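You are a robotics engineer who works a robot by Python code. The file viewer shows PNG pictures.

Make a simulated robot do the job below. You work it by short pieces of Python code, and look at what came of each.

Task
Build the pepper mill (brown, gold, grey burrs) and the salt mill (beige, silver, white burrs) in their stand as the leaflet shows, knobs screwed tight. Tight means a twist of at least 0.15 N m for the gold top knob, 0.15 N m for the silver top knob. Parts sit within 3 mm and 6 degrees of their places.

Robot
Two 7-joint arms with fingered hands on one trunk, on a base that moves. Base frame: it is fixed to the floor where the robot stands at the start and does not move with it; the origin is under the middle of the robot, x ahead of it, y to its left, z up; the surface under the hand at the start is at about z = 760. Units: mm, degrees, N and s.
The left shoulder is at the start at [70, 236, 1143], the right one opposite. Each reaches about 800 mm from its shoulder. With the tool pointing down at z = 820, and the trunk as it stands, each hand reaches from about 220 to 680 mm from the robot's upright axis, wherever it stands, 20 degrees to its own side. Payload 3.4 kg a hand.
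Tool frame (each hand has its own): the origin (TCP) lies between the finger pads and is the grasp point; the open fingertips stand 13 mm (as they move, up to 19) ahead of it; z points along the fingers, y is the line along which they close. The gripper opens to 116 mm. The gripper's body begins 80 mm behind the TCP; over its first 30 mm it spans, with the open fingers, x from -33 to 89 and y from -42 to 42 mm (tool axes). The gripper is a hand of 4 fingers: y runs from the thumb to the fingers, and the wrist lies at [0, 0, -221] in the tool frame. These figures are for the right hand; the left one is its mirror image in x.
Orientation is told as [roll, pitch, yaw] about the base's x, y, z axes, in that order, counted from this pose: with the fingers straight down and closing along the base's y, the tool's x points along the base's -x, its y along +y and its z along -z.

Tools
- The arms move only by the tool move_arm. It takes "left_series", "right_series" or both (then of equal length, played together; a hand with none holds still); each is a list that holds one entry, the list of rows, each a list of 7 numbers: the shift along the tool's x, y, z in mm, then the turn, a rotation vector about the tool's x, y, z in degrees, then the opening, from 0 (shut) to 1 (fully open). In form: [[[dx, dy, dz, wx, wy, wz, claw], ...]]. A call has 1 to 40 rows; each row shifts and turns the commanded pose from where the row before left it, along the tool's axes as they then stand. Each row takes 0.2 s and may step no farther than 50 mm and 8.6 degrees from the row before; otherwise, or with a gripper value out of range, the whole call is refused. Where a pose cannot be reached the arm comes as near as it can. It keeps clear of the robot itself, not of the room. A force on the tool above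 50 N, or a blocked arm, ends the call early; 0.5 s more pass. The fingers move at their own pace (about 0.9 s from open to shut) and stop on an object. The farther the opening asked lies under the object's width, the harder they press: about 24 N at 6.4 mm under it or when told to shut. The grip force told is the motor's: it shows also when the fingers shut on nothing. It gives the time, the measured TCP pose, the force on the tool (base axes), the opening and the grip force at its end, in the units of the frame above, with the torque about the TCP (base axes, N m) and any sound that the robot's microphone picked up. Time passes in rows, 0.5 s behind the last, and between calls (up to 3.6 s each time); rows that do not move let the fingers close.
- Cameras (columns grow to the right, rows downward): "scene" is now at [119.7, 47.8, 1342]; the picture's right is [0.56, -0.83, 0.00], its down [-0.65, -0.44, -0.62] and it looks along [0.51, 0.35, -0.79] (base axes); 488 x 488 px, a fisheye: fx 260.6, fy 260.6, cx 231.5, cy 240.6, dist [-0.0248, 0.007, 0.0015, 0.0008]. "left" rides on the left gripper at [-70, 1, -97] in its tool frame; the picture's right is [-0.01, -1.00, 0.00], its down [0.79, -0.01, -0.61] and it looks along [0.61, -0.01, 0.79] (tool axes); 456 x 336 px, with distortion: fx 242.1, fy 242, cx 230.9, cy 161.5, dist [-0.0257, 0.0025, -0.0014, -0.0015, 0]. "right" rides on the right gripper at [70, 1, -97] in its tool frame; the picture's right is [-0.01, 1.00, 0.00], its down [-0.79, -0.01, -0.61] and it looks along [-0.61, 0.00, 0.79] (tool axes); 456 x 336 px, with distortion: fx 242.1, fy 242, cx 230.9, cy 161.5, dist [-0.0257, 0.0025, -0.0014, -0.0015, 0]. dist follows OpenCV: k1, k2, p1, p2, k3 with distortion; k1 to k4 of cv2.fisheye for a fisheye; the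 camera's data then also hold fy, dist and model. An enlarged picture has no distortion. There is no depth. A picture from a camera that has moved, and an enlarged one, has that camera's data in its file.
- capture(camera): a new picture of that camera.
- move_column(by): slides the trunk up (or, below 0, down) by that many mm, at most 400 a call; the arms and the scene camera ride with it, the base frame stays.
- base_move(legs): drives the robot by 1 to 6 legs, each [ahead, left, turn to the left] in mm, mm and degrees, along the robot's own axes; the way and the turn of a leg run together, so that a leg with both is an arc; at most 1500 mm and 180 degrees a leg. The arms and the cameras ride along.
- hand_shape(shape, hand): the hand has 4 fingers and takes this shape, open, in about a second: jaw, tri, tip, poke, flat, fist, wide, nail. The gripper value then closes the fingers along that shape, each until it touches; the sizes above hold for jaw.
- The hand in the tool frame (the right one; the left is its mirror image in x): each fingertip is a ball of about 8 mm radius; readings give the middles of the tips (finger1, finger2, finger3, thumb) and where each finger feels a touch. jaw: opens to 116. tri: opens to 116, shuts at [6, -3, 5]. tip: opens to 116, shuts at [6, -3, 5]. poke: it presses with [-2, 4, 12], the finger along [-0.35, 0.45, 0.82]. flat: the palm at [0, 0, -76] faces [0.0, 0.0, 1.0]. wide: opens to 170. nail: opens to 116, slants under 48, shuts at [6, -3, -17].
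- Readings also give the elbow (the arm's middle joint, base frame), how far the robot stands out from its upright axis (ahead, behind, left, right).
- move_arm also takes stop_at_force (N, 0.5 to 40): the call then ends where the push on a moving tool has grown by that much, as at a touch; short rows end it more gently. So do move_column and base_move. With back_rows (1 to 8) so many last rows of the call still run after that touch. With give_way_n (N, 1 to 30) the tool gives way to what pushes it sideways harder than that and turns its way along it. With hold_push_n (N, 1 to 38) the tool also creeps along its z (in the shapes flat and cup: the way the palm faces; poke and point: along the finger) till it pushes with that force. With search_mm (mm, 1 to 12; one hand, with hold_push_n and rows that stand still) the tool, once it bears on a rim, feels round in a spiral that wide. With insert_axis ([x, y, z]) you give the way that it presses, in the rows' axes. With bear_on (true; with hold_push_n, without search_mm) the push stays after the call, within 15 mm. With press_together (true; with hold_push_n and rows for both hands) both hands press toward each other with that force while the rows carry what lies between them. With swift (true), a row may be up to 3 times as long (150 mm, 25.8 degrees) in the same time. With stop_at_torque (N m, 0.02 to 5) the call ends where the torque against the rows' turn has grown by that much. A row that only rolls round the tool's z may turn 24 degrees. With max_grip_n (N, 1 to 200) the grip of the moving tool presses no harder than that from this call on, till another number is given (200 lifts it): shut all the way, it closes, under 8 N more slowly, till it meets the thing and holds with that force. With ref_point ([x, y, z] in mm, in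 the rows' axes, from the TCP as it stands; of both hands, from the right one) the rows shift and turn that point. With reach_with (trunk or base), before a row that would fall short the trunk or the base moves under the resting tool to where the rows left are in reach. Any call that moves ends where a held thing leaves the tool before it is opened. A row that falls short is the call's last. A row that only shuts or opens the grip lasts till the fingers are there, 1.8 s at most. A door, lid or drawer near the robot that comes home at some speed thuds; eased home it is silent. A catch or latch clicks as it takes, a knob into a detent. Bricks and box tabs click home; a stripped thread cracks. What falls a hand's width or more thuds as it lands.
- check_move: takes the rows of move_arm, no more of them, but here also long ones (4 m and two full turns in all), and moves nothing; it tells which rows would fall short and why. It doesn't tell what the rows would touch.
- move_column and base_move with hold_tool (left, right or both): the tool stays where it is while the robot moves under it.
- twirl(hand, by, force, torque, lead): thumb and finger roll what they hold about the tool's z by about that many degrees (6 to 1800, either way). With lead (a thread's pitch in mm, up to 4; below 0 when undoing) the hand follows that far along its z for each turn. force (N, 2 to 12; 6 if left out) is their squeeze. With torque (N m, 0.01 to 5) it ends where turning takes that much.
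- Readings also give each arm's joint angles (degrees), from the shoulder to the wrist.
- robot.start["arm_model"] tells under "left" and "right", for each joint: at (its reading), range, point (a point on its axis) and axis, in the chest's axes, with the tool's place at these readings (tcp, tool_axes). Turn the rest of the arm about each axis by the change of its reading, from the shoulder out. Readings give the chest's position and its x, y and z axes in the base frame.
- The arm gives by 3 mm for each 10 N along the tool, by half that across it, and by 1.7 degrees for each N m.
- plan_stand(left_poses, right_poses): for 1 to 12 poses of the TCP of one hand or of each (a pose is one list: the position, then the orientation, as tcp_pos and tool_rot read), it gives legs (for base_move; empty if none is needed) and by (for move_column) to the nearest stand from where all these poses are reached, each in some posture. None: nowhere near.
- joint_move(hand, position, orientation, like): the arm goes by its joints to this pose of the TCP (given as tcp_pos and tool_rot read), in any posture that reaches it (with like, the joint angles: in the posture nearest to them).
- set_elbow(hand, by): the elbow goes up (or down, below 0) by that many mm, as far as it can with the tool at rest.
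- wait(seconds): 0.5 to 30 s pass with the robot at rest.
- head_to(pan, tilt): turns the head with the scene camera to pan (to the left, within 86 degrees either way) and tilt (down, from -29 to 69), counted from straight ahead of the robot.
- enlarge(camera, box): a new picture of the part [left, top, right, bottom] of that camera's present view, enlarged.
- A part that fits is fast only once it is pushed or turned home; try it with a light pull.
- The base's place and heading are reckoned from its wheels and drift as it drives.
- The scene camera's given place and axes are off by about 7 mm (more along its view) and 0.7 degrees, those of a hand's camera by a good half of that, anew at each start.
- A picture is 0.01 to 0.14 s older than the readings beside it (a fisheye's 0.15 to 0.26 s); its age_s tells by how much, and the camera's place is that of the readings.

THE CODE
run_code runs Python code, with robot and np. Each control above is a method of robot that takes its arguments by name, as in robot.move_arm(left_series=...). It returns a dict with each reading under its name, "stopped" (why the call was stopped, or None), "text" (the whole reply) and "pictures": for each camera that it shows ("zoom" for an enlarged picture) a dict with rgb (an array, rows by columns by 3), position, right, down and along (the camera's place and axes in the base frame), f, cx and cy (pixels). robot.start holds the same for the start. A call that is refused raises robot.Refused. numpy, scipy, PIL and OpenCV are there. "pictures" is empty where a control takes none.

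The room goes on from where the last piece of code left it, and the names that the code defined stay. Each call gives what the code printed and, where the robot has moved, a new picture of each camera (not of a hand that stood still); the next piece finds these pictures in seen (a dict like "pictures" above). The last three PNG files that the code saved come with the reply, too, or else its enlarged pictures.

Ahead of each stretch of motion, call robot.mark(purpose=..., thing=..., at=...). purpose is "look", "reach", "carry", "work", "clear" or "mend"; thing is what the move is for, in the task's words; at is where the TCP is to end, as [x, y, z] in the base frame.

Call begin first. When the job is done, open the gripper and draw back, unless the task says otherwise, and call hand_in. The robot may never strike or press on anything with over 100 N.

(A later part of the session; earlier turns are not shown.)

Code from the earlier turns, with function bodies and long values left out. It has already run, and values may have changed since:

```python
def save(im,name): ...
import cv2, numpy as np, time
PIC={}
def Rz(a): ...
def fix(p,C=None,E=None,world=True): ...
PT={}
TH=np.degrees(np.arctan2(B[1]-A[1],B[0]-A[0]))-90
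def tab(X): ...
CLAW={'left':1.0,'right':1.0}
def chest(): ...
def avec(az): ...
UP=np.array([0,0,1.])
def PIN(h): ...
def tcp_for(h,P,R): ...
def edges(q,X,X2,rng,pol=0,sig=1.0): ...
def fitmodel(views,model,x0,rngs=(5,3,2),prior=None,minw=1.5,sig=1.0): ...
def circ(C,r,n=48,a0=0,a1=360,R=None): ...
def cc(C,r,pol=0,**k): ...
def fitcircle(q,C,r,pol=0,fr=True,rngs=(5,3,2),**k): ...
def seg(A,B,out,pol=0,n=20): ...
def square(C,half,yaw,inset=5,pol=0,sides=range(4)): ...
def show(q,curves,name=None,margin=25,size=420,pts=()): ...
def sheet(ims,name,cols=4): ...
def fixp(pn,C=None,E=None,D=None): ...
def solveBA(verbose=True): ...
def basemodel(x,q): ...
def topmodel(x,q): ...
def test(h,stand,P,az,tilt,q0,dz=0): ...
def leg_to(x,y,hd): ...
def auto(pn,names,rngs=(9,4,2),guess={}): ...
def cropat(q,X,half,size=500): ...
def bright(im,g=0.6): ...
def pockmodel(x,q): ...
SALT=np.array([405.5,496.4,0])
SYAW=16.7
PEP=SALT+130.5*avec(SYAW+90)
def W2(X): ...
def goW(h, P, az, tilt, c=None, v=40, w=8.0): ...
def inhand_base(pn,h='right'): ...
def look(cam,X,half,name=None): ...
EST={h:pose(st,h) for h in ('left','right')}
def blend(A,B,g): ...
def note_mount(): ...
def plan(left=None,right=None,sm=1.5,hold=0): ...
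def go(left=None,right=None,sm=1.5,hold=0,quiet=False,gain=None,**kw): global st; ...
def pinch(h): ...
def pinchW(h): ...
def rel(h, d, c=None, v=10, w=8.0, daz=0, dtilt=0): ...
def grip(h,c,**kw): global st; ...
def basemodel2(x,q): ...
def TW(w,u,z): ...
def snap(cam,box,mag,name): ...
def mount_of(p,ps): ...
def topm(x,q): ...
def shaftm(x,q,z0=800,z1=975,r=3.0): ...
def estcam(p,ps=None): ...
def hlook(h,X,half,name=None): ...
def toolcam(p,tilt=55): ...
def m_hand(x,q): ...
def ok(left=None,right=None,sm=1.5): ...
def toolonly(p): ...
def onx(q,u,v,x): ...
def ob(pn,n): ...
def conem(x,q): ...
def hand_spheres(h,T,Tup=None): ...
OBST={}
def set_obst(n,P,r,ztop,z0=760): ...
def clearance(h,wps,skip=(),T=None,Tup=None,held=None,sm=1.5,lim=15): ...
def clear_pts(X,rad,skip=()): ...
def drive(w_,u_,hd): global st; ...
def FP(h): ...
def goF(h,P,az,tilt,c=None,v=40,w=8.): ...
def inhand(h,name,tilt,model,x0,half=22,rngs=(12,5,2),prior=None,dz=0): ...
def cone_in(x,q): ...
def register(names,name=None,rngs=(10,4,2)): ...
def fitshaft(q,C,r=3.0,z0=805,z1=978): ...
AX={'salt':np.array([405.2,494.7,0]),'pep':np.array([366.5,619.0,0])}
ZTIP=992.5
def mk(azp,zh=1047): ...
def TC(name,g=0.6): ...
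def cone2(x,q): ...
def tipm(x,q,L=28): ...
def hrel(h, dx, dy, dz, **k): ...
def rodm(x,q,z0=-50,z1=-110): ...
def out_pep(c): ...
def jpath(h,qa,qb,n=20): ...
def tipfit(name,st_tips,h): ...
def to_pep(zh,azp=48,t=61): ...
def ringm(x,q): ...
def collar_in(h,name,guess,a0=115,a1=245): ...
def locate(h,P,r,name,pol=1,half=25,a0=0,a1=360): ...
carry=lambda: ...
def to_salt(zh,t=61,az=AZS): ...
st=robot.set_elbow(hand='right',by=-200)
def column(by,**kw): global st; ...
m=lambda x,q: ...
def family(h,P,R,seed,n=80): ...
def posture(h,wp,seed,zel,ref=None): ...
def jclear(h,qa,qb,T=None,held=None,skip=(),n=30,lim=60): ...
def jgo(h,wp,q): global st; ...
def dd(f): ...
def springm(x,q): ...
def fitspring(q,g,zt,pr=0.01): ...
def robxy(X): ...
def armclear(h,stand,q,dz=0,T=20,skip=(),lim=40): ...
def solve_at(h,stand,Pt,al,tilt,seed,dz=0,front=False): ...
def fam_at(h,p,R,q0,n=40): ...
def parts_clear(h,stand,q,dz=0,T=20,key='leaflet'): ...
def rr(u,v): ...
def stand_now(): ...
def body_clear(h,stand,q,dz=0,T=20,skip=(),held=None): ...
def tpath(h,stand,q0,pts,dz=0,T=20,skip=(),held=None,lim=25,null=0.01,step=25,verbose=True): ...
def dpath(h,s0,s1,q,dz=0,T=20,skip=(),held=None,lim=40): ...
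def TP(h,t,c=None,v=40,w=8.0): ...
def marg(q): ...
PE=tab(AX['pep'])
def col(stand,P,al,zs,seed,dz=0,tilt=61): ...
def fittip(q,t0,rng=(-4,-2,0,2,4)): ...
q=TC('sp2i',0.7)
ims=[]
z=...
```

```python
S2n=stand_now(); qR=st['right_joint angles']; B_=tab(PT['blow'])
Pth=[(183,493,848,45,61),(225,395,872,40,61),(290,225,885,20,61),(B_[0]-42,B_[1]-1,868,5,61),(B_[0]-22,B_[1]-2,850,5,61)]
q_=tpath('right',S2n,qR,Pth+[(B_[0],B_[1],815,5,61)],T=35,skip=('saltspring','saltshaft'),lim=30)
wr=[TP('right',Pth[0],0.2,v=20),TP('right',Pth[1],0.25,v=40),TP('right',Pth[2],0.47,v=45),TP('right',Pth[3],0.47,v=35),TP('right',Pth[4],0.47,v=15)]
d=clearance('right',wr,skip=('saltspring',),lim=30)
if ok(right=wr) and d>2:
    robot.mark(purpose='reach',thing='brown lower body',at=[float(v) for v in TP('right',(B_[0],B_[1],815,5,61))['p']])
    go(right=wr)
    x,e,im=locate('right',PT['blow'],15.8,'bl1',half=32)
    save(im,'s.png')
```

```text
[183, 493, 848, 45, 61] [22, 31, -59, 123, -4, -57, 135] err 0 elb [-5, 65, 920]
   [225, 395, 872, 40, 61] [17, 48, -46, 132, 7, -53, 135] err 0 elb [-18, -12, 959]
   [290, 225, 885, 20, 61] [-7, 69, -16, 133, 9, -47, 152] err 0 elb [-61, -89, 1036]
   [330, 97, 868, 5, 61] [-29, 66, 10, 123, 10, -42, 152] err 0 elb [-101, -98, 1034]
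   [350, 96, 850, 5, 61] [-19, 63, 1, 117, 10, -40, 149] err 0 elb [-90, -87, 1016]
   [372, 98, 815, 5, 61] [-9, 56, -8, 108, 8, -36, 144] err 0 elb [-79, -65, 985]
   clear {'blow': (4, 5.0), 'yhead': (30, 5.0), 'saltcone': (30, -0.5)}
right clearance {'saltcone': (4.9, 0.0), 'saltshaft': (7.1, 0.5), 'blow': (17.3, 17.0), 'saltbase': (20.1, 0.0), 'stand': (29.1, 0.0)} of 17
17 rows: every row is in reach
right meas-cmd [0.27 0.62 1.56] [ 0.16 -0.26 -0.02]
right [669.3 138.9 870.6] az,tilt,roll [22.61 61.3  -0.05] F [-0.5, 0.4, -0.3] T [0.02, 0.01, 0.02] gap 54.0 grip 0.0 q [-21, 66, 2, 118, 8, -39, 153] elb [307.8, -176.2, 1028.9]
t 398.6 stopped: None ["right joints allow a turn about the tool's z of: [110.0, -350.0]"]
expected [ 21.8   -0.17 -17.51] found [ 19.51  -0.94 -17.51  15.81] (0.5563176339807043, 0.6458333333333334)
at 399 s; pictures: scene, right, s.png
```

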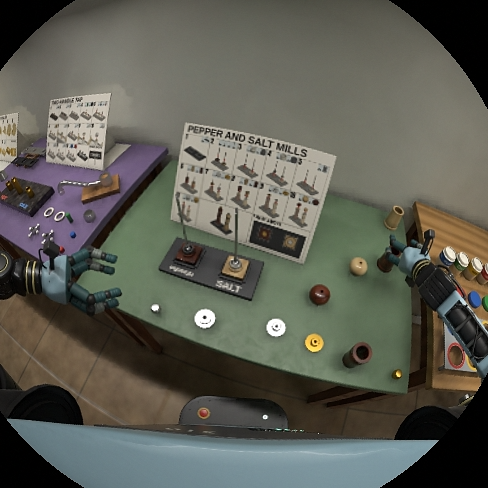

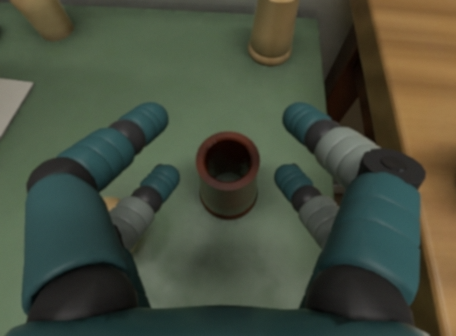

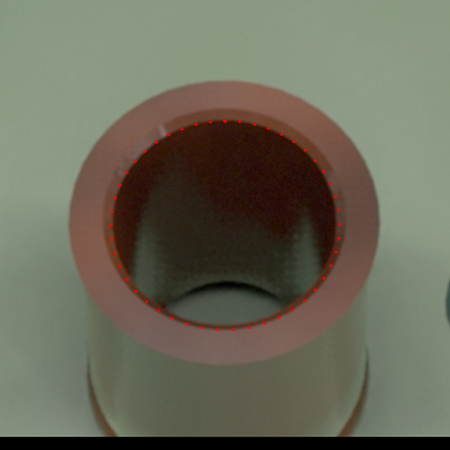

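```python
hlook('right',PT['blow']-35*UP,50,'bl2'); q=TC('bl2',0.7)
def lowm(x,q,H=69.8):
    # x: top centre(3), top outer r, foot centre x,y, foot r
    return [cc(x[:3],x[3],0,n=60), cc([x[4],x[5],x[2]-H],x[6],0,a0=115,a1=245,n=40)]
zt=833.3-pinchW('right')[2]
x,e=fitmodel([q],lowm,[20.2,-1,zt,21.3,20.2,-1,27.3],(10,4,2),prior=np.array([9,9,0.01,2,9,9,1])); print(x,e)
show(q,lowm(x,q),'s.png',size=700,margin=40);
```

```text
[ 20.44  -0.75 -17.47  21.53  19.77  -0.74  27.03] (0.09059210276827066, 1.0)
at 399 s; pictures: s.png
```

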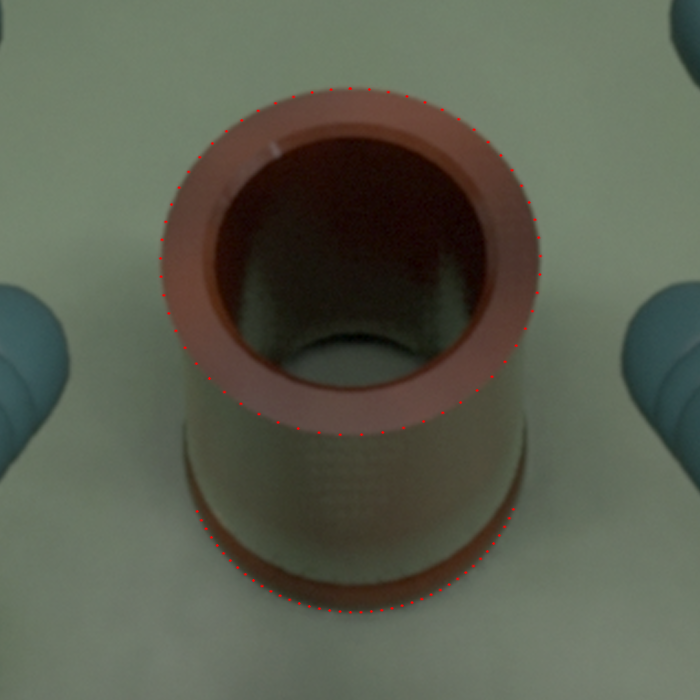

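```python
go(right=[hrel('right',15,-0.5,-20,v=20),hrel('right',19.9,-0.5,-35.3,v=12)])
print(pinchW('right'))
hlook('right',pinchW('right')-15*UP,50,'bl3'); q=TC('bl3',0.7)
zt=833.3-pinchW('right')[2]
x,e=fitmodel([q],lowm,[0.5,-0.3,zt,21.5,0,-0.3,27.0],(10,4,2),prior=np.array([9,9,5,0.02,9,9,1])); print(x,e,zt)
show(q,lowm(x,q),'s.png',size=700,margin=90,pts=[np.zeros(3)]);
qR=st['right_joint angles']; b_=tab(pinchW('right'))
HELD=[(10,22),(-15,24),(-35,26),(-45,27)]
Pc=[(b_[0],b_[1],850,5,61),(350,150,930,12,61),(305,300,1030,30,61),(255,480,1078,44,61),(PE[0]+5,PE[1]-25,1078,50,61),(PE[0],PE[1],1066,50,61)]
q_=tpath('right',S2n,qR,Pc+[(PE[0],PE[1],950,50,61),(PE[0],PE[1],845,50,61)],T=27,skip=('blow','blowfoot','pepshaft','pepspring','pepcone','pepbase'),held=HELD,lim=30)
```

```text
right meas-cmd [ 1.57  0.72 -0.12] [ 0.08 -0.13 -0.01]
right [689.3 146.5 834.4] az,tilt,roll [22.61 61.3  -0.05] F [0.1, -0.6, 0.3] T [0.02, -0.03, 0.04] gap 54.0 grip 0.0 q [-11, 58, -6, 109, 6, -36, 146] elb [305.6, -152.7, 990.9]
t 400.0 stopped: None ["right joints allow a turn about the tool's z of: [120.0, -360.0]"]
[682.44 139.87 815.43]
[-0.14 -1.22 18.01 21.5  -0.56 -1.16 26.91] (0.09762315289802019, 1.0) 17.86686977686918
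   [371, 98, 850, 5, 61] [-11, 61, -4, 112, 13, -40, 143] err 0 elb [-76, -76, 1003]
   [350, 150, 930, 12, 61] [-9, 67, 2, 125, 26, -48, 138] err 0 elb [-64, -88, 1031]
   [305, 300, 1030, 30, 61] [29, 55, -20, 132, 39, -70, 125] err 0 elb [17, -31, 1010]
   [255, 480, 1078, 44, 61] [54, 24, -41, 122, 33, -83, 124] err 0 elb [98, 116, 1009]
   [215, 624, 1078, 50, 61] [62, 2, -53, 102, 24, -80, 126] err 0 elb [99, 229, 1031]
   [210, 649, 1066, 50, 61] [62, -2, -56, 98, 21, -77, 128] err 0 elb [93, 246, 1031]
   [210, 649, 950, 50, 61] [49, 3, -63, 97, 10, -65, 131] err 0 elb [67, 218, 974]
   [210, 649, 845, 50, 61] [39, 4, -66, 88, 0, -51, 133] err 0 elb [33, 207, 936]
   clear {'saltshaft': (22, 3.3), 'stand': (-8, 7.0), 'table': (2, -0.5)}
at 400 s; pictures: scene, right, s.png
```

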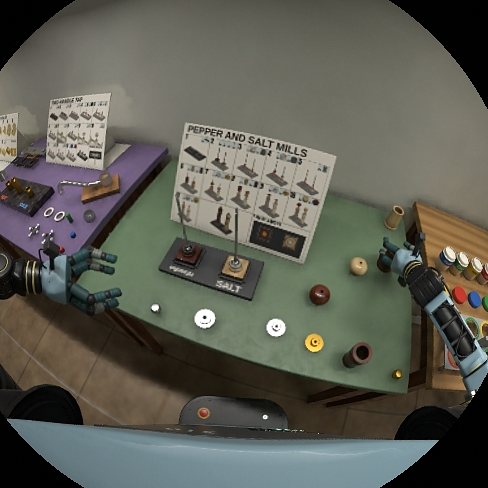

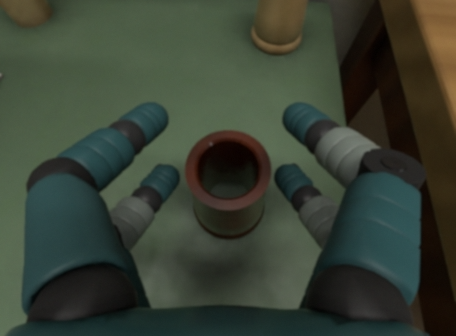

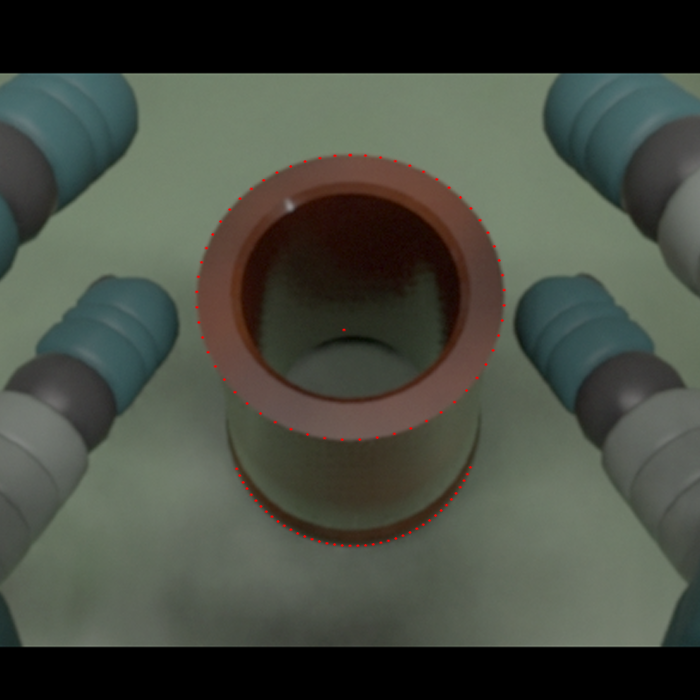

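```python
grip('right',0.27,max_grip_n=8)
hlook('right',pinchW('right')-15*UP,50,'bl4'); q=TC('bl4',0.7)
x,e=fitmodel([q],lowm,[-0.1,-0.8,18,21.5,-0.5,-0.8,26.9],(10,4,2),prior=np.array([9,9,5,0.02,9,9,0.1])); print(x,e)
show(q,lowm(x,q),'s.png',size=600,margin=90,pts=[np.zeros(3)]);
if e[1]>0.8 and abs(x[0]-x[4])<2 and 36<st['right_finger_gap']<45:
    robot.mark(purpose='carry',thing='brown lower body',at=[float(v) for v in TP('right',(PE[0],PE[1],845,50,61))['p']])
    Pc=[(b_[0],b_[1],850,5,61),(350,150,935,12,61),(305,300,1035,30,61),(258,480,1082,44,61),(PE[0]+5,PE[1]-25,1080,50,61),(PE[0],PE[1],1064,50,61)]
    go(right=[TP('right',Pc[0],v=18)]+[TP('right',t,v=40) for t in Pc[1:-1]]+[TP('right',Pc[-1],v=15)],hold=2)
    print(st['right_mean force'])
    OBST.pop('blow',None); OBST.pop('blowfoot',None)
    hlook('right',pinchW('right')-15*UP,55,'bl5'); q=TC('bl5',0.7)
    x,e=fitmodel([q],lowm,x,(14,5,2),prior=np.array([9,9,5,0.02,9,9,0.1])); print(x,e)
    t0=(AX['pep']+ZTIP*UP-pinchW('right'))@Rz(50+TH); print(t0)
    show(q,lowm(x,q)+[circ(t0,3,n=12)],'s2.png',size=800,margin=90,pts=[np.zeros(3)]);
```

```text
right [689.3 146.3 834.3] az,tilt,roll [22.61 61.3  -0.05] F [0.2, -0.2, -0.5] T [0.0, 0.01, -0.01] gap 34.1 grip 7.8 q [-12, 58, -6, 109, 6, -36, 146] elb [305.6, -152.7, 990.9]
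t 401.3 stopped: None ['right_touch: [-, [-19.5, 23.7, 4.6], [-18.1, -22.7, 6.6], -]', "right joints allow a turn about the tool's z of: [120.0, -360.0]"]
[[18.9, 14.3, 1.6], [-18.8, 27.2, 4.7], [-19.0, -27.7, 5.4], [19.2, -19.0, 2.9]]
[-0.71 -0.64 18.51 21.5  -1.14 -0.67 26.9 ] (0.14667507527570645, 0.98)
at 401 s; pictures: scene, right, s.png
```

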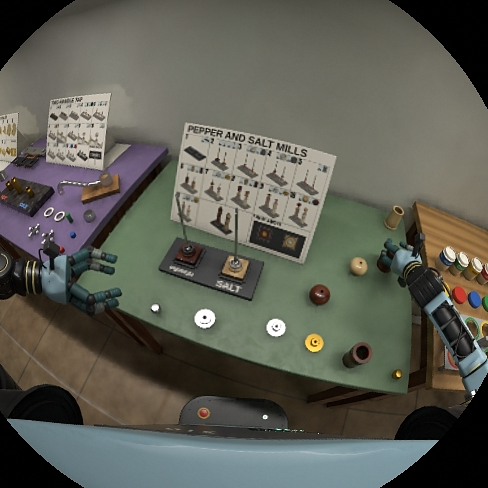

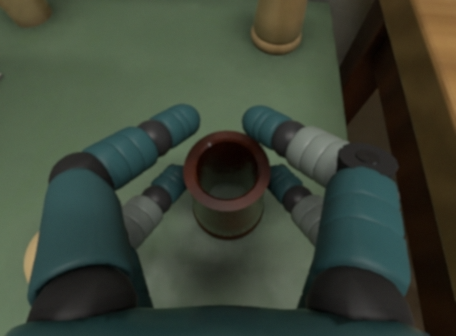

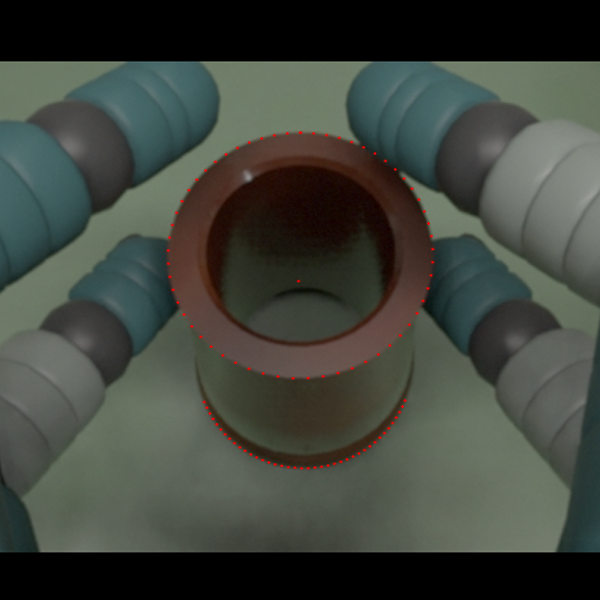

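```python
robot.mark(purpose='carry',thing='brown lower body',at=[float(v) for v in TP('right',(PE[0],PE[1],845,50,61))['p']])
Pc=[(b_[0],b_[1],850,5,61),(350,150,935,12,61),(305,300,1035,30,61),(258,480,1082,44,61),(PE[0]+5,PE[1]-25,1080,50,61),(PE[0],PE[1],1068,50,61)]
go(right=[TP('right',Pc[0],v=18)]+[TP('right',t,v=40) for t in Pc[1:-1]]+[TP('right',Pc[-1],v=15)],hold=2)
print(st['right_mean force'])
OBST.pop('blow',None); OBST.pop('blowfoot',None)
hlook('right',pinchW('right')-15*UP,55,'bl5'); q=TC('bl5',0.7)
x,e=fitmodel([q],lowm,x,(14,5,2),prior=np.array([9,9,5,0.02,9,9,0.1])); print(x,e)
t0=(AX['pep']+ZTIP*UP-pinchW('right'))@Rz(50+TH); print(t0)
show(q,lowm(x,q)+[circ(t0,3,n=12)],'s2.png',size=800,margin=90,pts=[np.zeros(3)]);
```

```text
right meas-cmd [-2.09  0.37 -0.64] [ 0.09 -0.3   0.26]
right [ 363.6  625.5 1086.4] az,tilt,roll [67.73 61.2   0.24] F [-0.3, -0.3, -0.2] T [0.02, 0.02, 0.0] gap 33.4 grip 7.8 q [65, 0, -58, 100, 23, -77, 131] elb [383.9, 198.6, 1037.4]
t 406.9 stopped: None ['right_touch: [-, [-19.2, 22.5, 4.1], [-18.3, -21.6, 4.2], -]', "right joints allow a turn about the tool's z of: [60.0, -360.0]"]
[0.07, 0.23, -0.27]
[-0.72 -0.57 18.45 21.5  -0.32 -0.87 26.87] (0.35222972940326513, 0.9)
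[  0.19  -0.98 -75.17]
at 407 s; pictures: scene, right, s2.png
```

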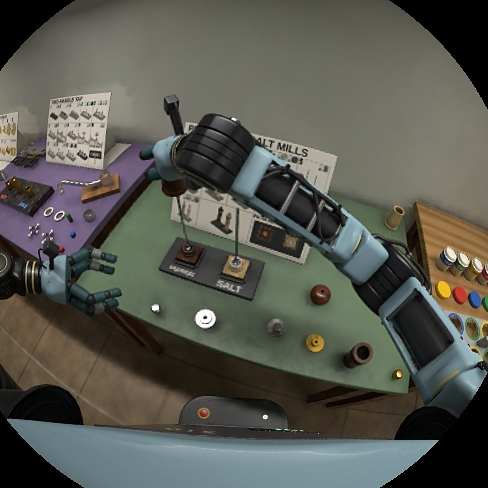

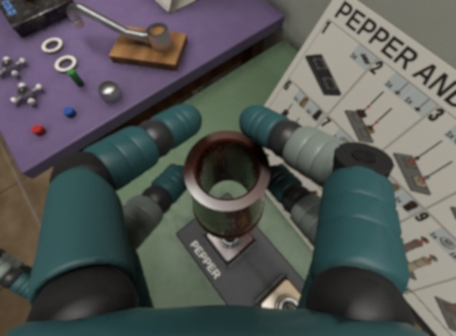

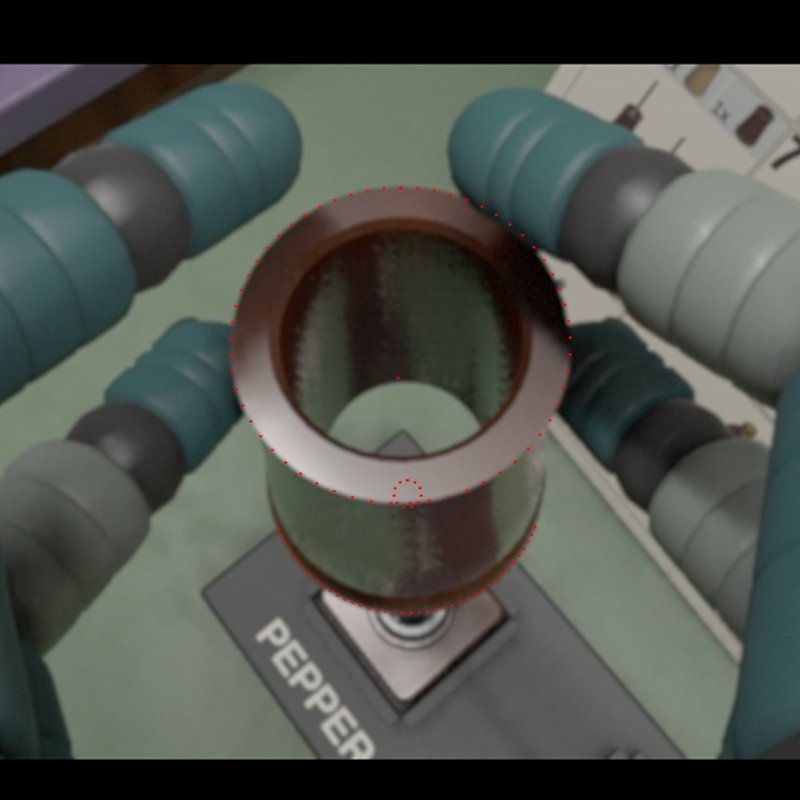

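```python
xb=x.copy()
go(right=[TP('right',(PE[0]+0.5,PE[1]+0.3,1030,50,61),v=25),TP('right',(PE[0]+0.5,PE[1]+0.3,900,50,61),v=35),TP('right',(PE[0]+0.5,PE[1]+0.3,880,50,61),v=20)])
print(pinchW('right'))
hlook('right',pinchW('right')-60*UP,60,'bl6'); q=TC('bl6',0.7)
x,e=fitmodel([q],lambda x,q:[cc([x[0],x[1],-51.3],26.9,0,a0=115,a1=245,n=40)],xb[4:6],(14,5,2),prior=np.array([9,9.])); print(x,e)
dd(basemodel2); dd(square); print(SYAW, SALT, PEP)
zb=790-pinchW('right')[2]
show(q,[cc([x[0],x[1],-51.3],26.9,0,a0=115,a1=245,n=40)]+square([0,-0.5,zb],29,SYAW-50-TH),'s2.png',size=900,margin=60);
```

```text
right meas-cmd [ 0.03 -1.97 -0.14] [-0.2   0.03  0.11]
right [366.1 623.6 898.9] az,tilt,roll [67.69 60.8   0.05] F [0.2, -0.2, -0.6] T [-0.01, 0.0, 0.01] gap 33.4 grip 7.3 q [47, 7, -71, 94, 5, -56, 139] elb [361.4, 149.7, 963.5]
t 409.1 stopped: None ['right_touch: [-, [-19.2, 22.7, 3.3], [-18.0, -21.7, 5.1], -]', "right joints allow a turn about the tool's z of: [60.0, -230.0]"]
[366.89 618.41 879.94]
[-0.66 -1.61] (0.5136690416867506, 0.8)
basemodel2 : x =yaw =o range + NULL 4 () =k avec + NULL yaw 90 k * + () 'position' None 2 cx, cy - a None 2 28 * - a None 2 @ 0 > =front o square + NULL cx, cy front 760.7 775.8 27.7 yaw 6 0 k () += =o o cc + NULL cx, cy 785 15.6 0 () + RET
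square : =o sides =k avec + NULL yaw 90 k * + () =a avec + NULL yaw 90 k * + 90 + () =b np .asarray + NULL|self C float () a, half * + .append + NULL|self seg + NULL m, b half, inset - * - m, b half, inset - * + a, pol () () o RET
16.7 [405.5 496.4   0. ] [368.  621.4   0. ]
at 409 s; pictures: scene, right, s2.png
```

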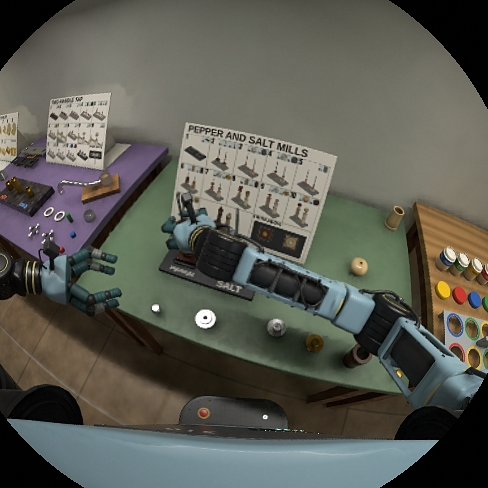

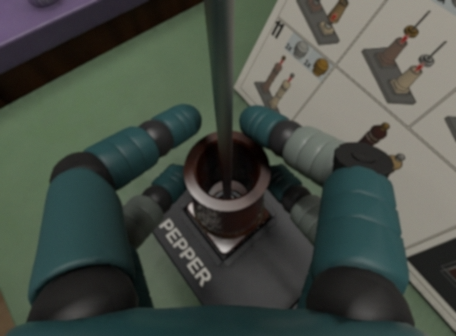

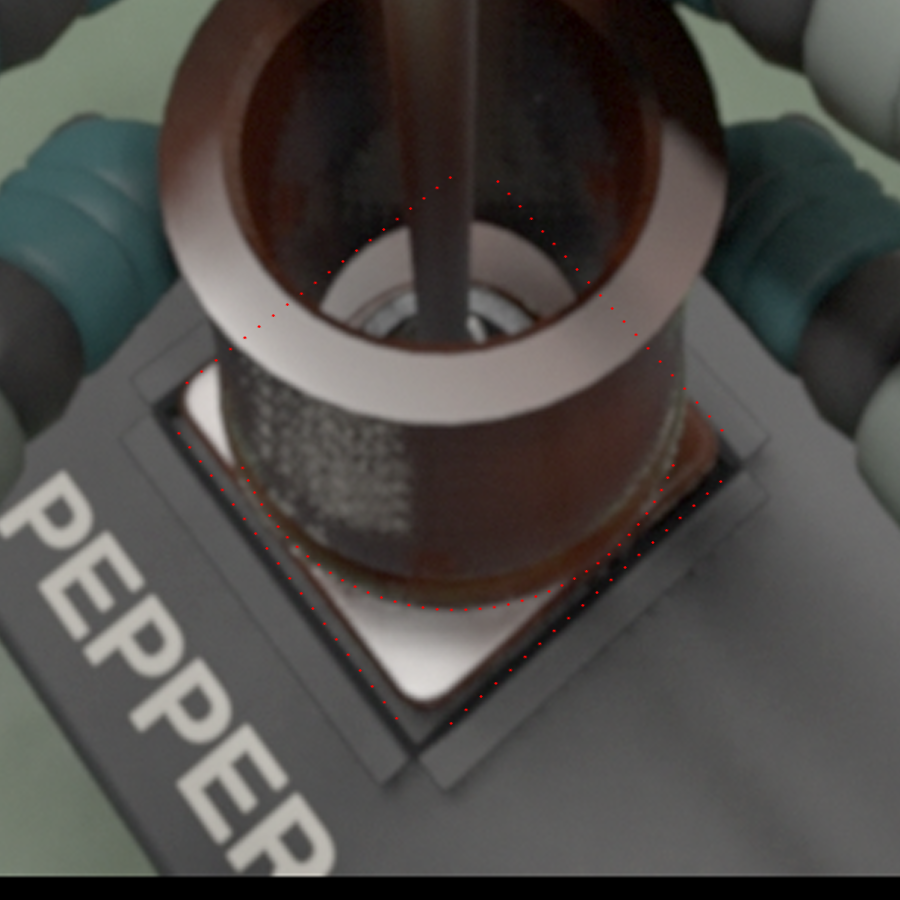

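```python
dz0=-pinchW('right')[2]
yaw0=SYAW-50-TH
def baseh(x,q):
    cx,cy,yaw,half,dz=x
    o=[]
    for k in range(4):
        a=avec(yaw+90*k); b=avec(yaw+90*k+90)
        if a[0]<0:
            m_=np.array([cx,cy,790+dz0+dz])+a*half
            sg=1 if b[0]<0 else -1
            o.append(seg(m_+sg*b*8,m_+sg*b*22,a,-1,20))
    o.append(cc([cx,cy,806+dz0+dz],11.1,1,a0=18,a1=45,n=8)); o.append(cc([cx,cy,806+dz0+dz],11.1,1,a0=-45,a1=-18,n=8))
    o.append(cc([cx,cy,806+dz0+dz],14.3,-1,a0=15,a1=50,n=10)); o.append(cc([cx,cy,806+dz0+dz],14.3,-1,a0=-50,a1=-15,n=10))
    return o
def bodyh(x,q):
    return [cc([x[0],x[1],-51.3],26.9,0,a0=130,a1=230,n=40),cc([x[0],x[1],-54.8+x[3]],x[2],-1,a0=15,a1=65,n=14),cc([x[0],x[1],-54.8+x[3]],x[2],-1,a0=-65,a1=-15,n=14)]
xq,e=fitmodel([q],baseh,[1,-0.5,yaw0,26.5,0],(14,6,3,2),prior=np.array([9,9,3,1,1.0])); print(xq,e)
xf,e=fitmodel([q],bodyh,[-0.6,-1.2,16,8],(20,6,3,2),prior=np.array([9,9,2,5])); print(xf,e)
show(q,baseh(xq,q)+bodyh(xf,q),'s2.png',size=900,margin=40);
```

```text
[  1.8   -0.32 -50.57  27.27  -0.05] (0.09587919216499086, 0.868421052631579)
[-0.58 -0.89 15.46 11.12] (0.20989436112869742, 0.7164179104477612)
at 409 s; pictures: s2.png
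```

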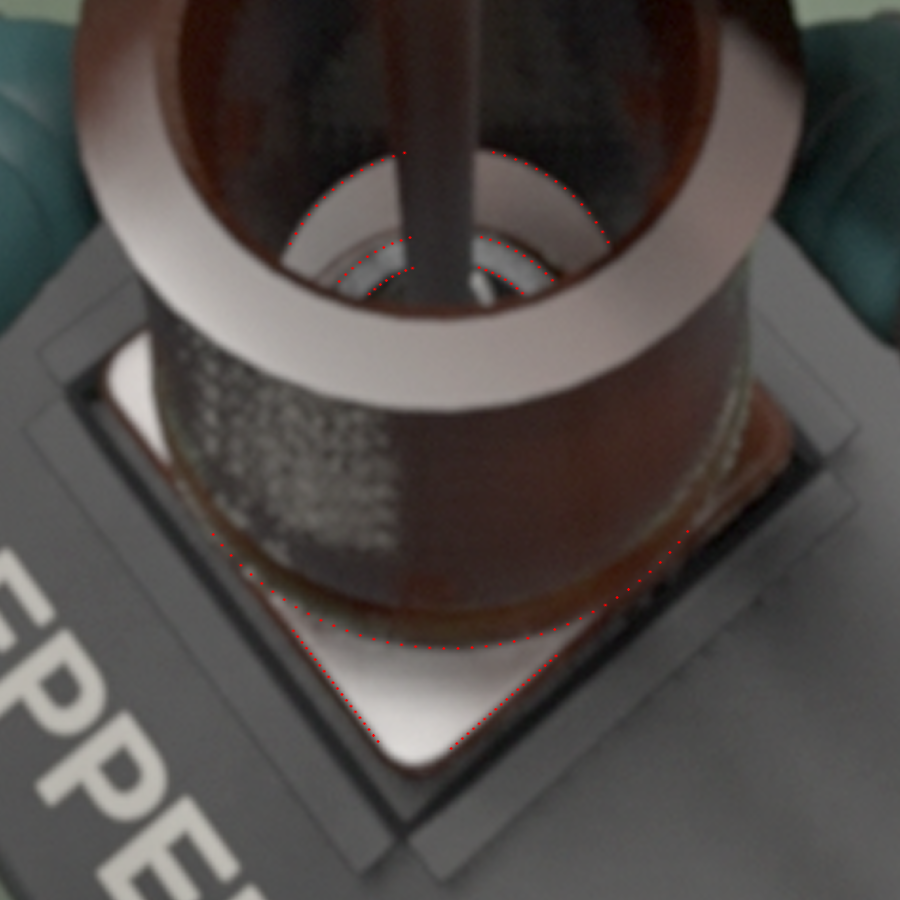

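```python
z=pinchW('right')[2]
go(right=[hrel('right',2.3,0.6,-10,v=12),hrel('right',2.3,0.6,856.5-z,v=12)],stop_at_force=2)
print(pinchW('right'))
hlook('right',pinchW('right')-50*UP,50,'bl7'); q=TC('bl7',0.7)
dz0=-pinchW('right')[2]
xq,e=fitmodel([q],baseh,[-0.5,-0.9,-50.5,27.27,0],(14,6,3,2),prior=np.array([9,9,3,0.05,0.7])); print(xq,e)
xf,e=fitmodel([q],bodyh,[-0.6,-0.9,15.46,11.1],(8,3,2),prior=np.array([9,9,0.1,0.3])); print(xf,e)
show(q,baseh(xq,q)+bodyh(xf,q),'s2.png',size=900,margin=60);
```

```text
right meas-cmd [-1.71  0.16 -0.93] [-0.1   0.02  0.15]
right [364.7 627.1 874.6] az,tilt,roll [67.79 60.8   0.05] F [1.0, 0.1, -0.8] T [0.01, -0.02, 0.02] gap 32.4 grip 0.0 q [45, 6, -72, 91, 2, -53, 140] elb [357.1, 147.5, 955.5]
t 410.9 stopped: None ['right_touch: [-, [-18.9, 22.8, 4.8], [-17.9, -22.1, 7.8], -]', "right joints allow a turn about the tool's z of: [60.0, -220.0]"]
[366.81 620.8  856.27]
[  0.88  -1.38 -50.14  27.67   0.04] (0.13333461761894957, 0.9078947368421053)
[ 0.08 -1.35 14.06  7.41] (0.39554282788231776, 0.6865671641791045)
at 411 s; pictures: scene, right, s2.png
```

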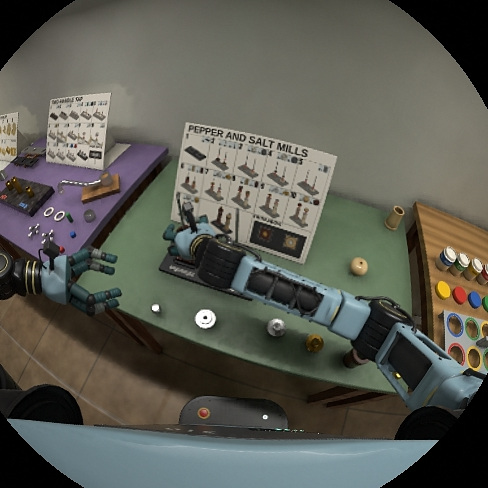

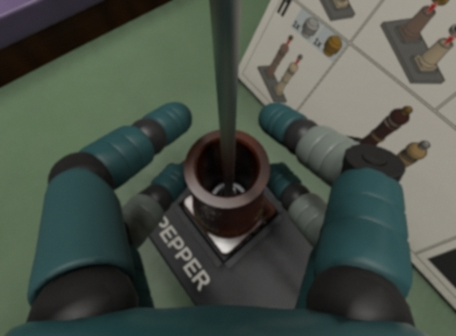

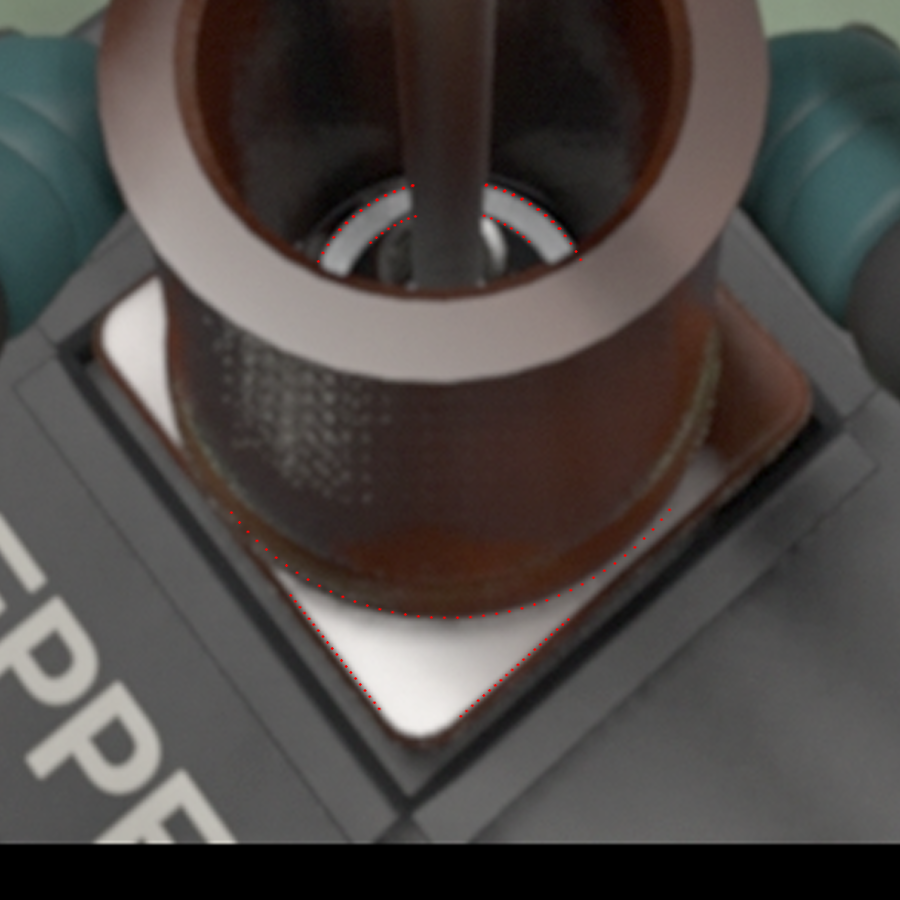

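```python
print(st['right_fingertips'],CLAW)
hlook('right',pinchW('right')+10*UP,36,'bl8'); q8=TC('bl8',0.7)
xt,e=fitmodel([q8],lambda x,q:[cc(x[:3],21.5,0,n=60)],[-0.7,-0.6,16],(14,6,3,2),prior=np.array([9,9,20])); print(xt,e,'top z',xt[2]+pinchW('right')[2])
zl=look('left',AX['pep']+815*UP,55,'bl9')
zl=dict(zl); zl['rgb']=bright(zl['rgb'],0.6)
sheet([show(q8,[cc(xt,21.5)],size=600,margin=60),show(zl,[circ(AX['pep']+863.3*UP,21.5,n=24),circ(AX['pep']+793.5*UP,27,n=24)],size=600,margin=60)],'s.png',2)
```

```text
[[18.7, 22.8, 4.4], [-19.0, 28.5, 6.1], [-19.5, -28.0, 5.8], [18.8, -24.0, 5.7]] {'left': 0.5, 'right': 0.27}
[ 0.99 -0.61 17.5 ] (0.19393967876916635, 1.0) top z 873.7706227048807
at 411 s; pictures: s.png
```

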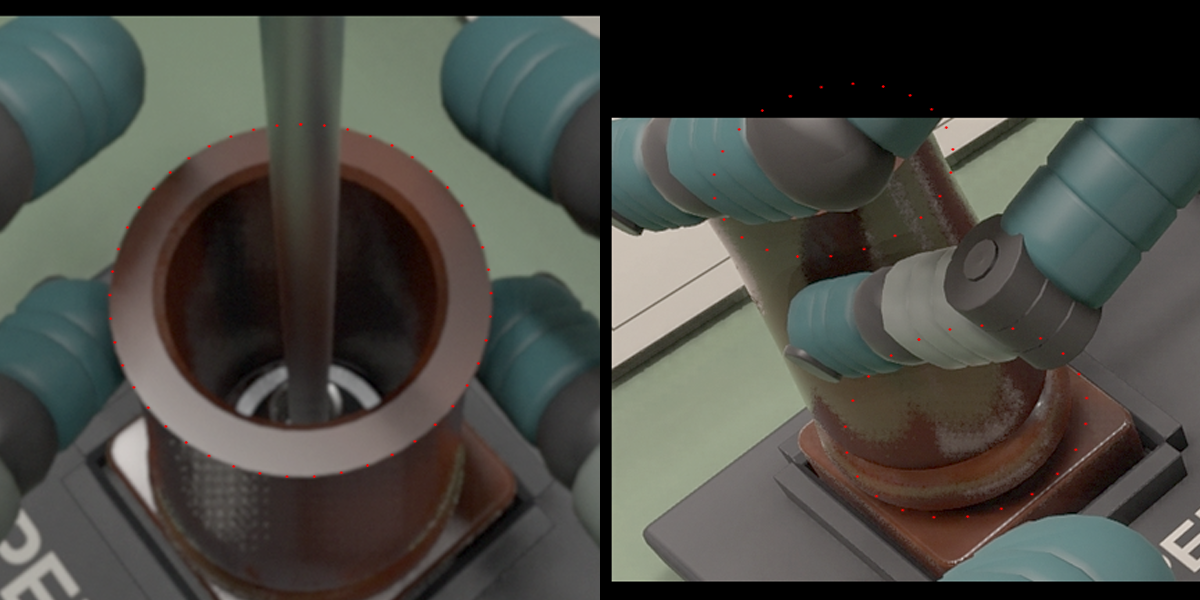

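```python
hlook('right',pinchW('right')-55*UP-10*avec(67),32,'bl10'); q10=TC('bl10',0.45)
im=show(q10,[cc([1.0,-0.9,-52.3],26.9,0,a0=100,a1=260,n=20)],'s.png',size=1000,margin=50)
```

```text
at 411 s; pictures: s.png
```

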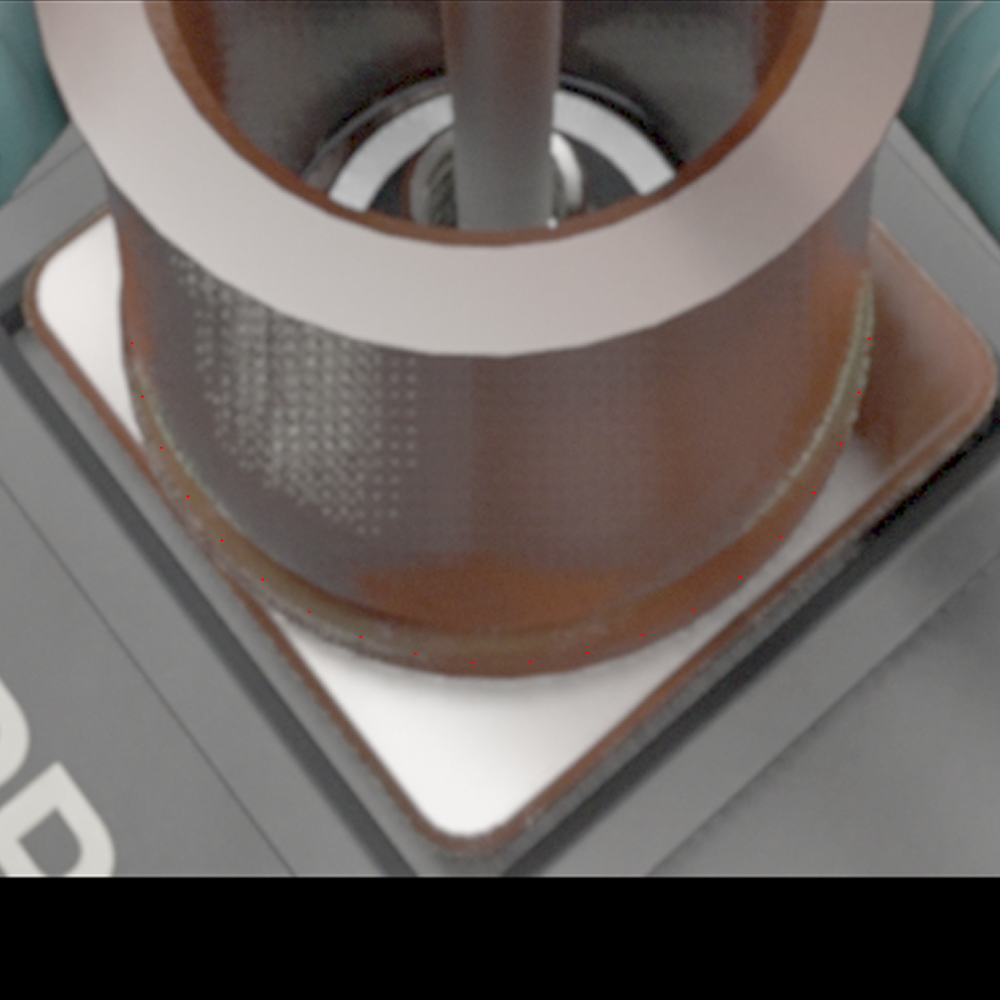

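```python
z=pinchW('right')[2]
go(right=[hrel('right',0.5,-0.3,-2,v=5),hrel('right',0.5,-0.3,843.5-z,v=6)],stop_at_force=2.5)
print(pinchW('right'),st['right_fingertips'])
hlook('right',pinchW('right')-15*UP,50,'bl11'); q8=TC('bl11',0.6)
xt,e=fitmodel([q8],lambda x,q:[cc(x[:3],21.5,0,n=60)],[1,-0.6,18],(14,6,3,2),prior=np.array([9,9,20])); print(xt,e,'top z',xt[2]+pinchW('right')[2])
zl=look('left',AX['pep']+815*UP,55,'bl12')
zl=dict(zl); zl['rgb']=bright(zl['rgb'],0.6)
sheet([show(q8,[cc(xt,21.5)],size=600,margin=140),show(zl,[circ(AX['pep']+863.3*UP,21.5,n=24),circ(AX['pep']+793.5*UP,27,n=24)],size=600,margin=60)],'s.png',2)
```

```text
right meas-cmd [-0.95 -0.63  0.  ] [-0.19  0.   -0.07]
right [365.5 626.7 867. ] az,tilt,roll [67.57 60.7   0.1 ] F [0.5, -0.2, -0.3] T [0.02, 0.0, 0.02] gap 33.4 grip 0.1 q [44, 6, -72, 90, 2, -52, 140] elb [351.4, 146.5, 951.8]
t 412.2 stopped: stopped in row 4 (right hand): the force on the tool changed by as much as was asked; the commanded pose now lies on the row's line, as far along as the tool got ['right_touch: [-, [-19.0, 22.7, 4.3], [-17.9, -21.8, 5.9], -]', "right joints allow a turn about the tool's z of: [60.0, -230.0]", "stopped in row 4 (right hand): the force on the tool changed by as much as was asked; the commanded pose now lies on the row's line, as far along as the tool got"]
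[367.04 620.98 847.97] [[18.7, 22.8, 4.4], [-18.4, 28.7, 5.2], [-18.4, -26.4, 5.1], [18.8, -24.0, 5.7]]
[-0.07 -0.89 18.27] (0.1681447439572389, 0.9821428571428571) top z 866.2368501579817
at 412 s; pictures: scene, right, s.png
```

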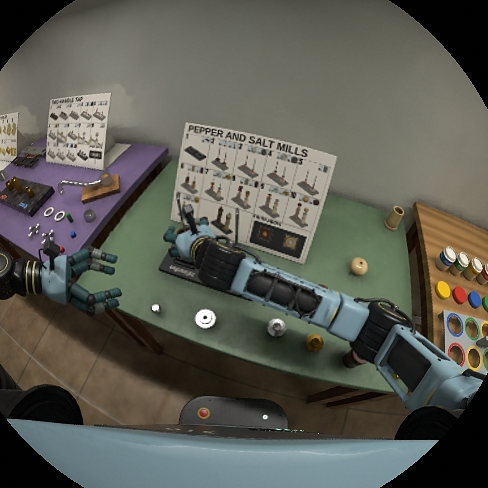

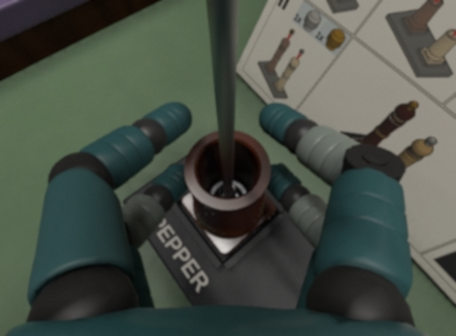

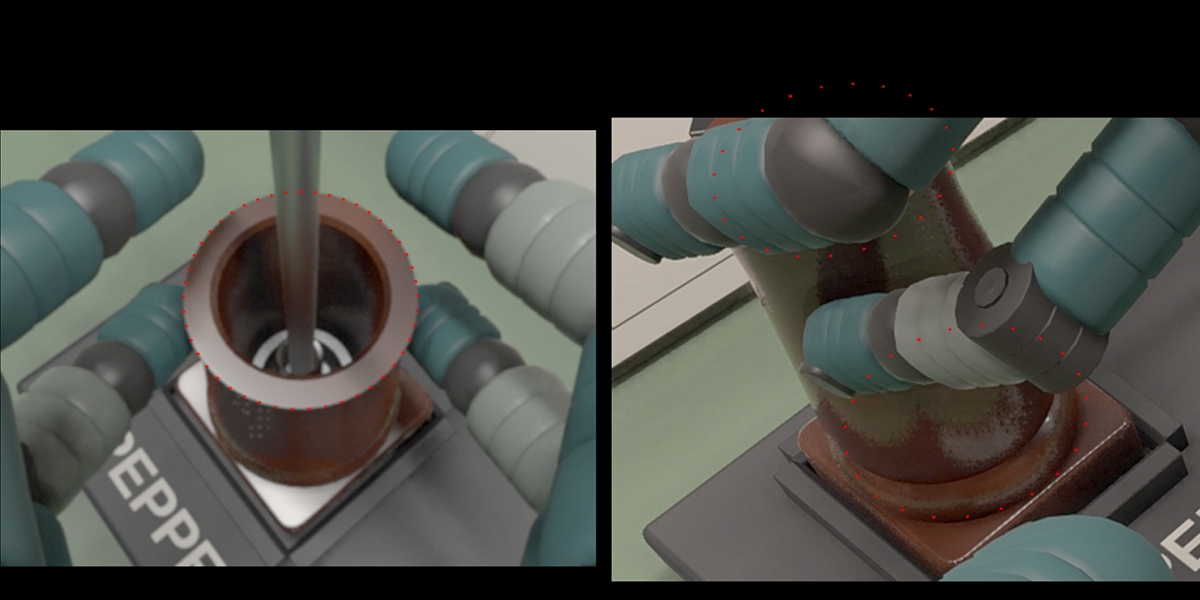

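```python
robot.mark(purpose='work',thing='brown lower body',at=[float(v) for v in EST['right'][0]-3*UP])
go(right=[hrel('right',0,0,-4,v=3)],stop_at_force=4)
print(pinchW('right'),st['right_fingertips'])
hlook('right',pinchW('right')-15*UP,50,'bl11'); q8=TC('bl11',0.6)
xt,e=fitmodel([q8],lambda x,q:[cc(x[:3],21.5,0,n=60)],[0,-0.8,19],(14,6,3,2),prior=np.array([9,9,20])); print(xt,e,'top z',xt[2]+pinchW('right')[2])
zl=look('left',AX['pep']+792*UP,38,'bl12')
zl=dict(zl); zl['rgb']=bright(zl['rgb'],0.5)
sheet([show(q8,[cc(xt,21.5)],size=700,margin=140),show(zl,[circ(AX['pep']+793.5*UP,27,n=24)],size=700,margin=80)],'s.png',2)
```

```text
right meas-cmd [-0.61 -0.67  0.  ] [-0.05 -0.03 -0.05]
right [365.6 626.5 867. ] az,tilt,roll [67.57 60.8   0.1 ] F [0.8, -0.1, 1.1] T [0.0, -0.02, 0.01] gap 32.9 grip 0.1 q [44, 6, -71, 90, 2, -52, 139] elb [349.3, 148.0, 951.3]
t 413.6 stopped: stopped in row 3 (right hand): the force on the tool changed by as much as was asked; the commanded pose now lies on the row's line, as far along as the tool got ['right_touch: [-, [-19.0, 23.0, 4.7], [-19.2, -21.8, 6.1], -]', "right joints allow a turn about the tool's z of: [60.0, -360.0]", "stopped in row 3 (right hand): the force on the tool changed by as much as was asked; the commanded pose now lies on the row's line, as far along as the tool got"]
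[366.89 620.81 847.97] [[18.7, 22.8, 4.4], [-18.9, 27.2, 5.1], [-18.4, -26.4, 5.1], [18.8, -24.0, 5.7]]
[-0.06 -0.64 18.29] (0.19395177903184702, 0.9649122807017544) top z 866.2600588437742
at 414 s; pictures: scene, s.png
```

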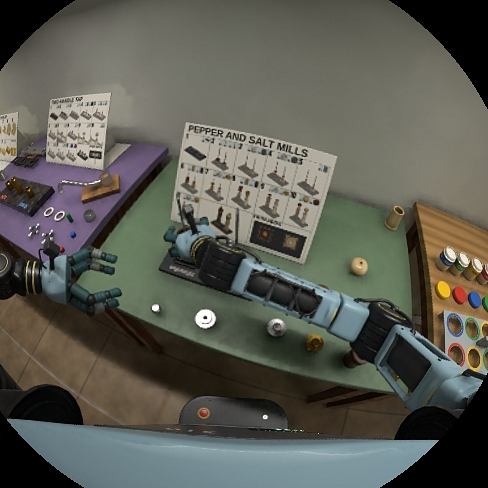

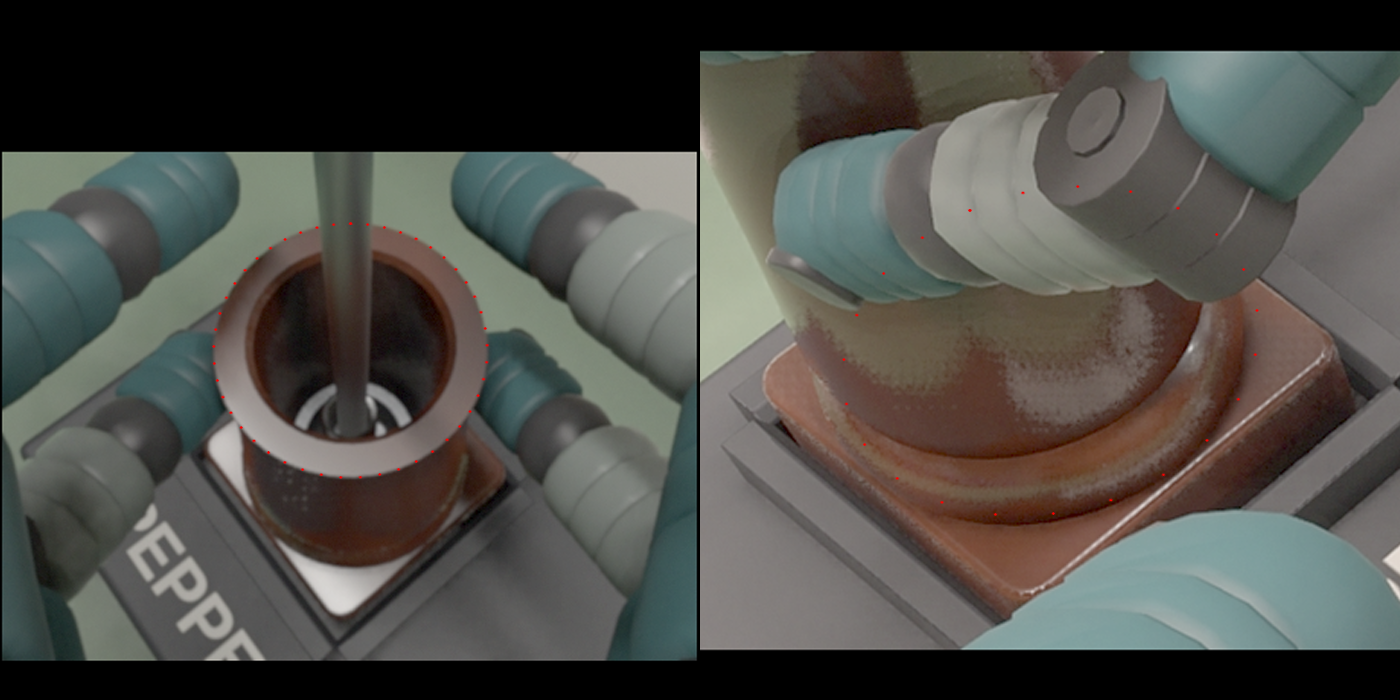

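```python
# bead shape from the beige twin standing on the table (scene camera) and the brown one before the pick
def torus_sil(C,Rm,rt,q,a0=-80,a1=80,n=40):
    # near-side outer silhouette of a torus with centre C
    C=np.array(C,float); v=q['position']-C; a_c=np.degrees(np.arctan2(v[1],v[0])); X=[];X2=[]
    for a in np.linspace(a_c+a0,a_c+a1,n):
        r_=avec(a); M=C+Rm*r_; d=q['position']-M
        nn=np.array([d[2],-d@r_]); nn/=np.linalg.norm(nn); N=nn[0]*r_+nn[1]*UP
        X.append(M+rt*N); X2.append(M+(rt+0.2)*N)
    return (np.array(X),np.array(X2),0)
def nearc(C,r,q,a0=-70,a1=70,n=30,pol=0):
    v=q['position']-np.array(C); a=np.degrees(np.arctan2(v[1],v[0])); return cc(C,r,pol,a0=a+a0,a1=a+a1,n=n)
qs=fix(PIC['blow_s']); qs['rgb']=bright(qs['rgb'],0.6)
def m1(x,q): return [cc([x[0],x[1],833.3],21.5,0,n=50),torus_sil([x[0],x[1],760+x[2]],27.0-x[3],x[3],q),nearc([x[0],x[1],760+x[4]],x[5],q)]
x1,e=fitmodel([qs],m1,[PT['blow'][0],PT['blow'][1],3.5,3.5,7,24.3],(6,3,2),prior=np.array([9,9,3,1,3,1])); print(x1,e)
im1=show(qs,m1(x1,qs),size=700,margin=30)
ql_=fix(PIC['bl12']); ql_['rgb']=bright(ql_['rgb'],0.5)
ims=[im1,show(ql_,square(AX['pep']+790*UP,27.27,SYAW),size=700,margin=30)]
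sheet(ims,'s.png',2)
```

```text
[684.06 140.88   0.1    3.66   8.45  24.07] (0.0575480008696275, 0.9666666666666667)
at 414 s; pictures: s.png
```

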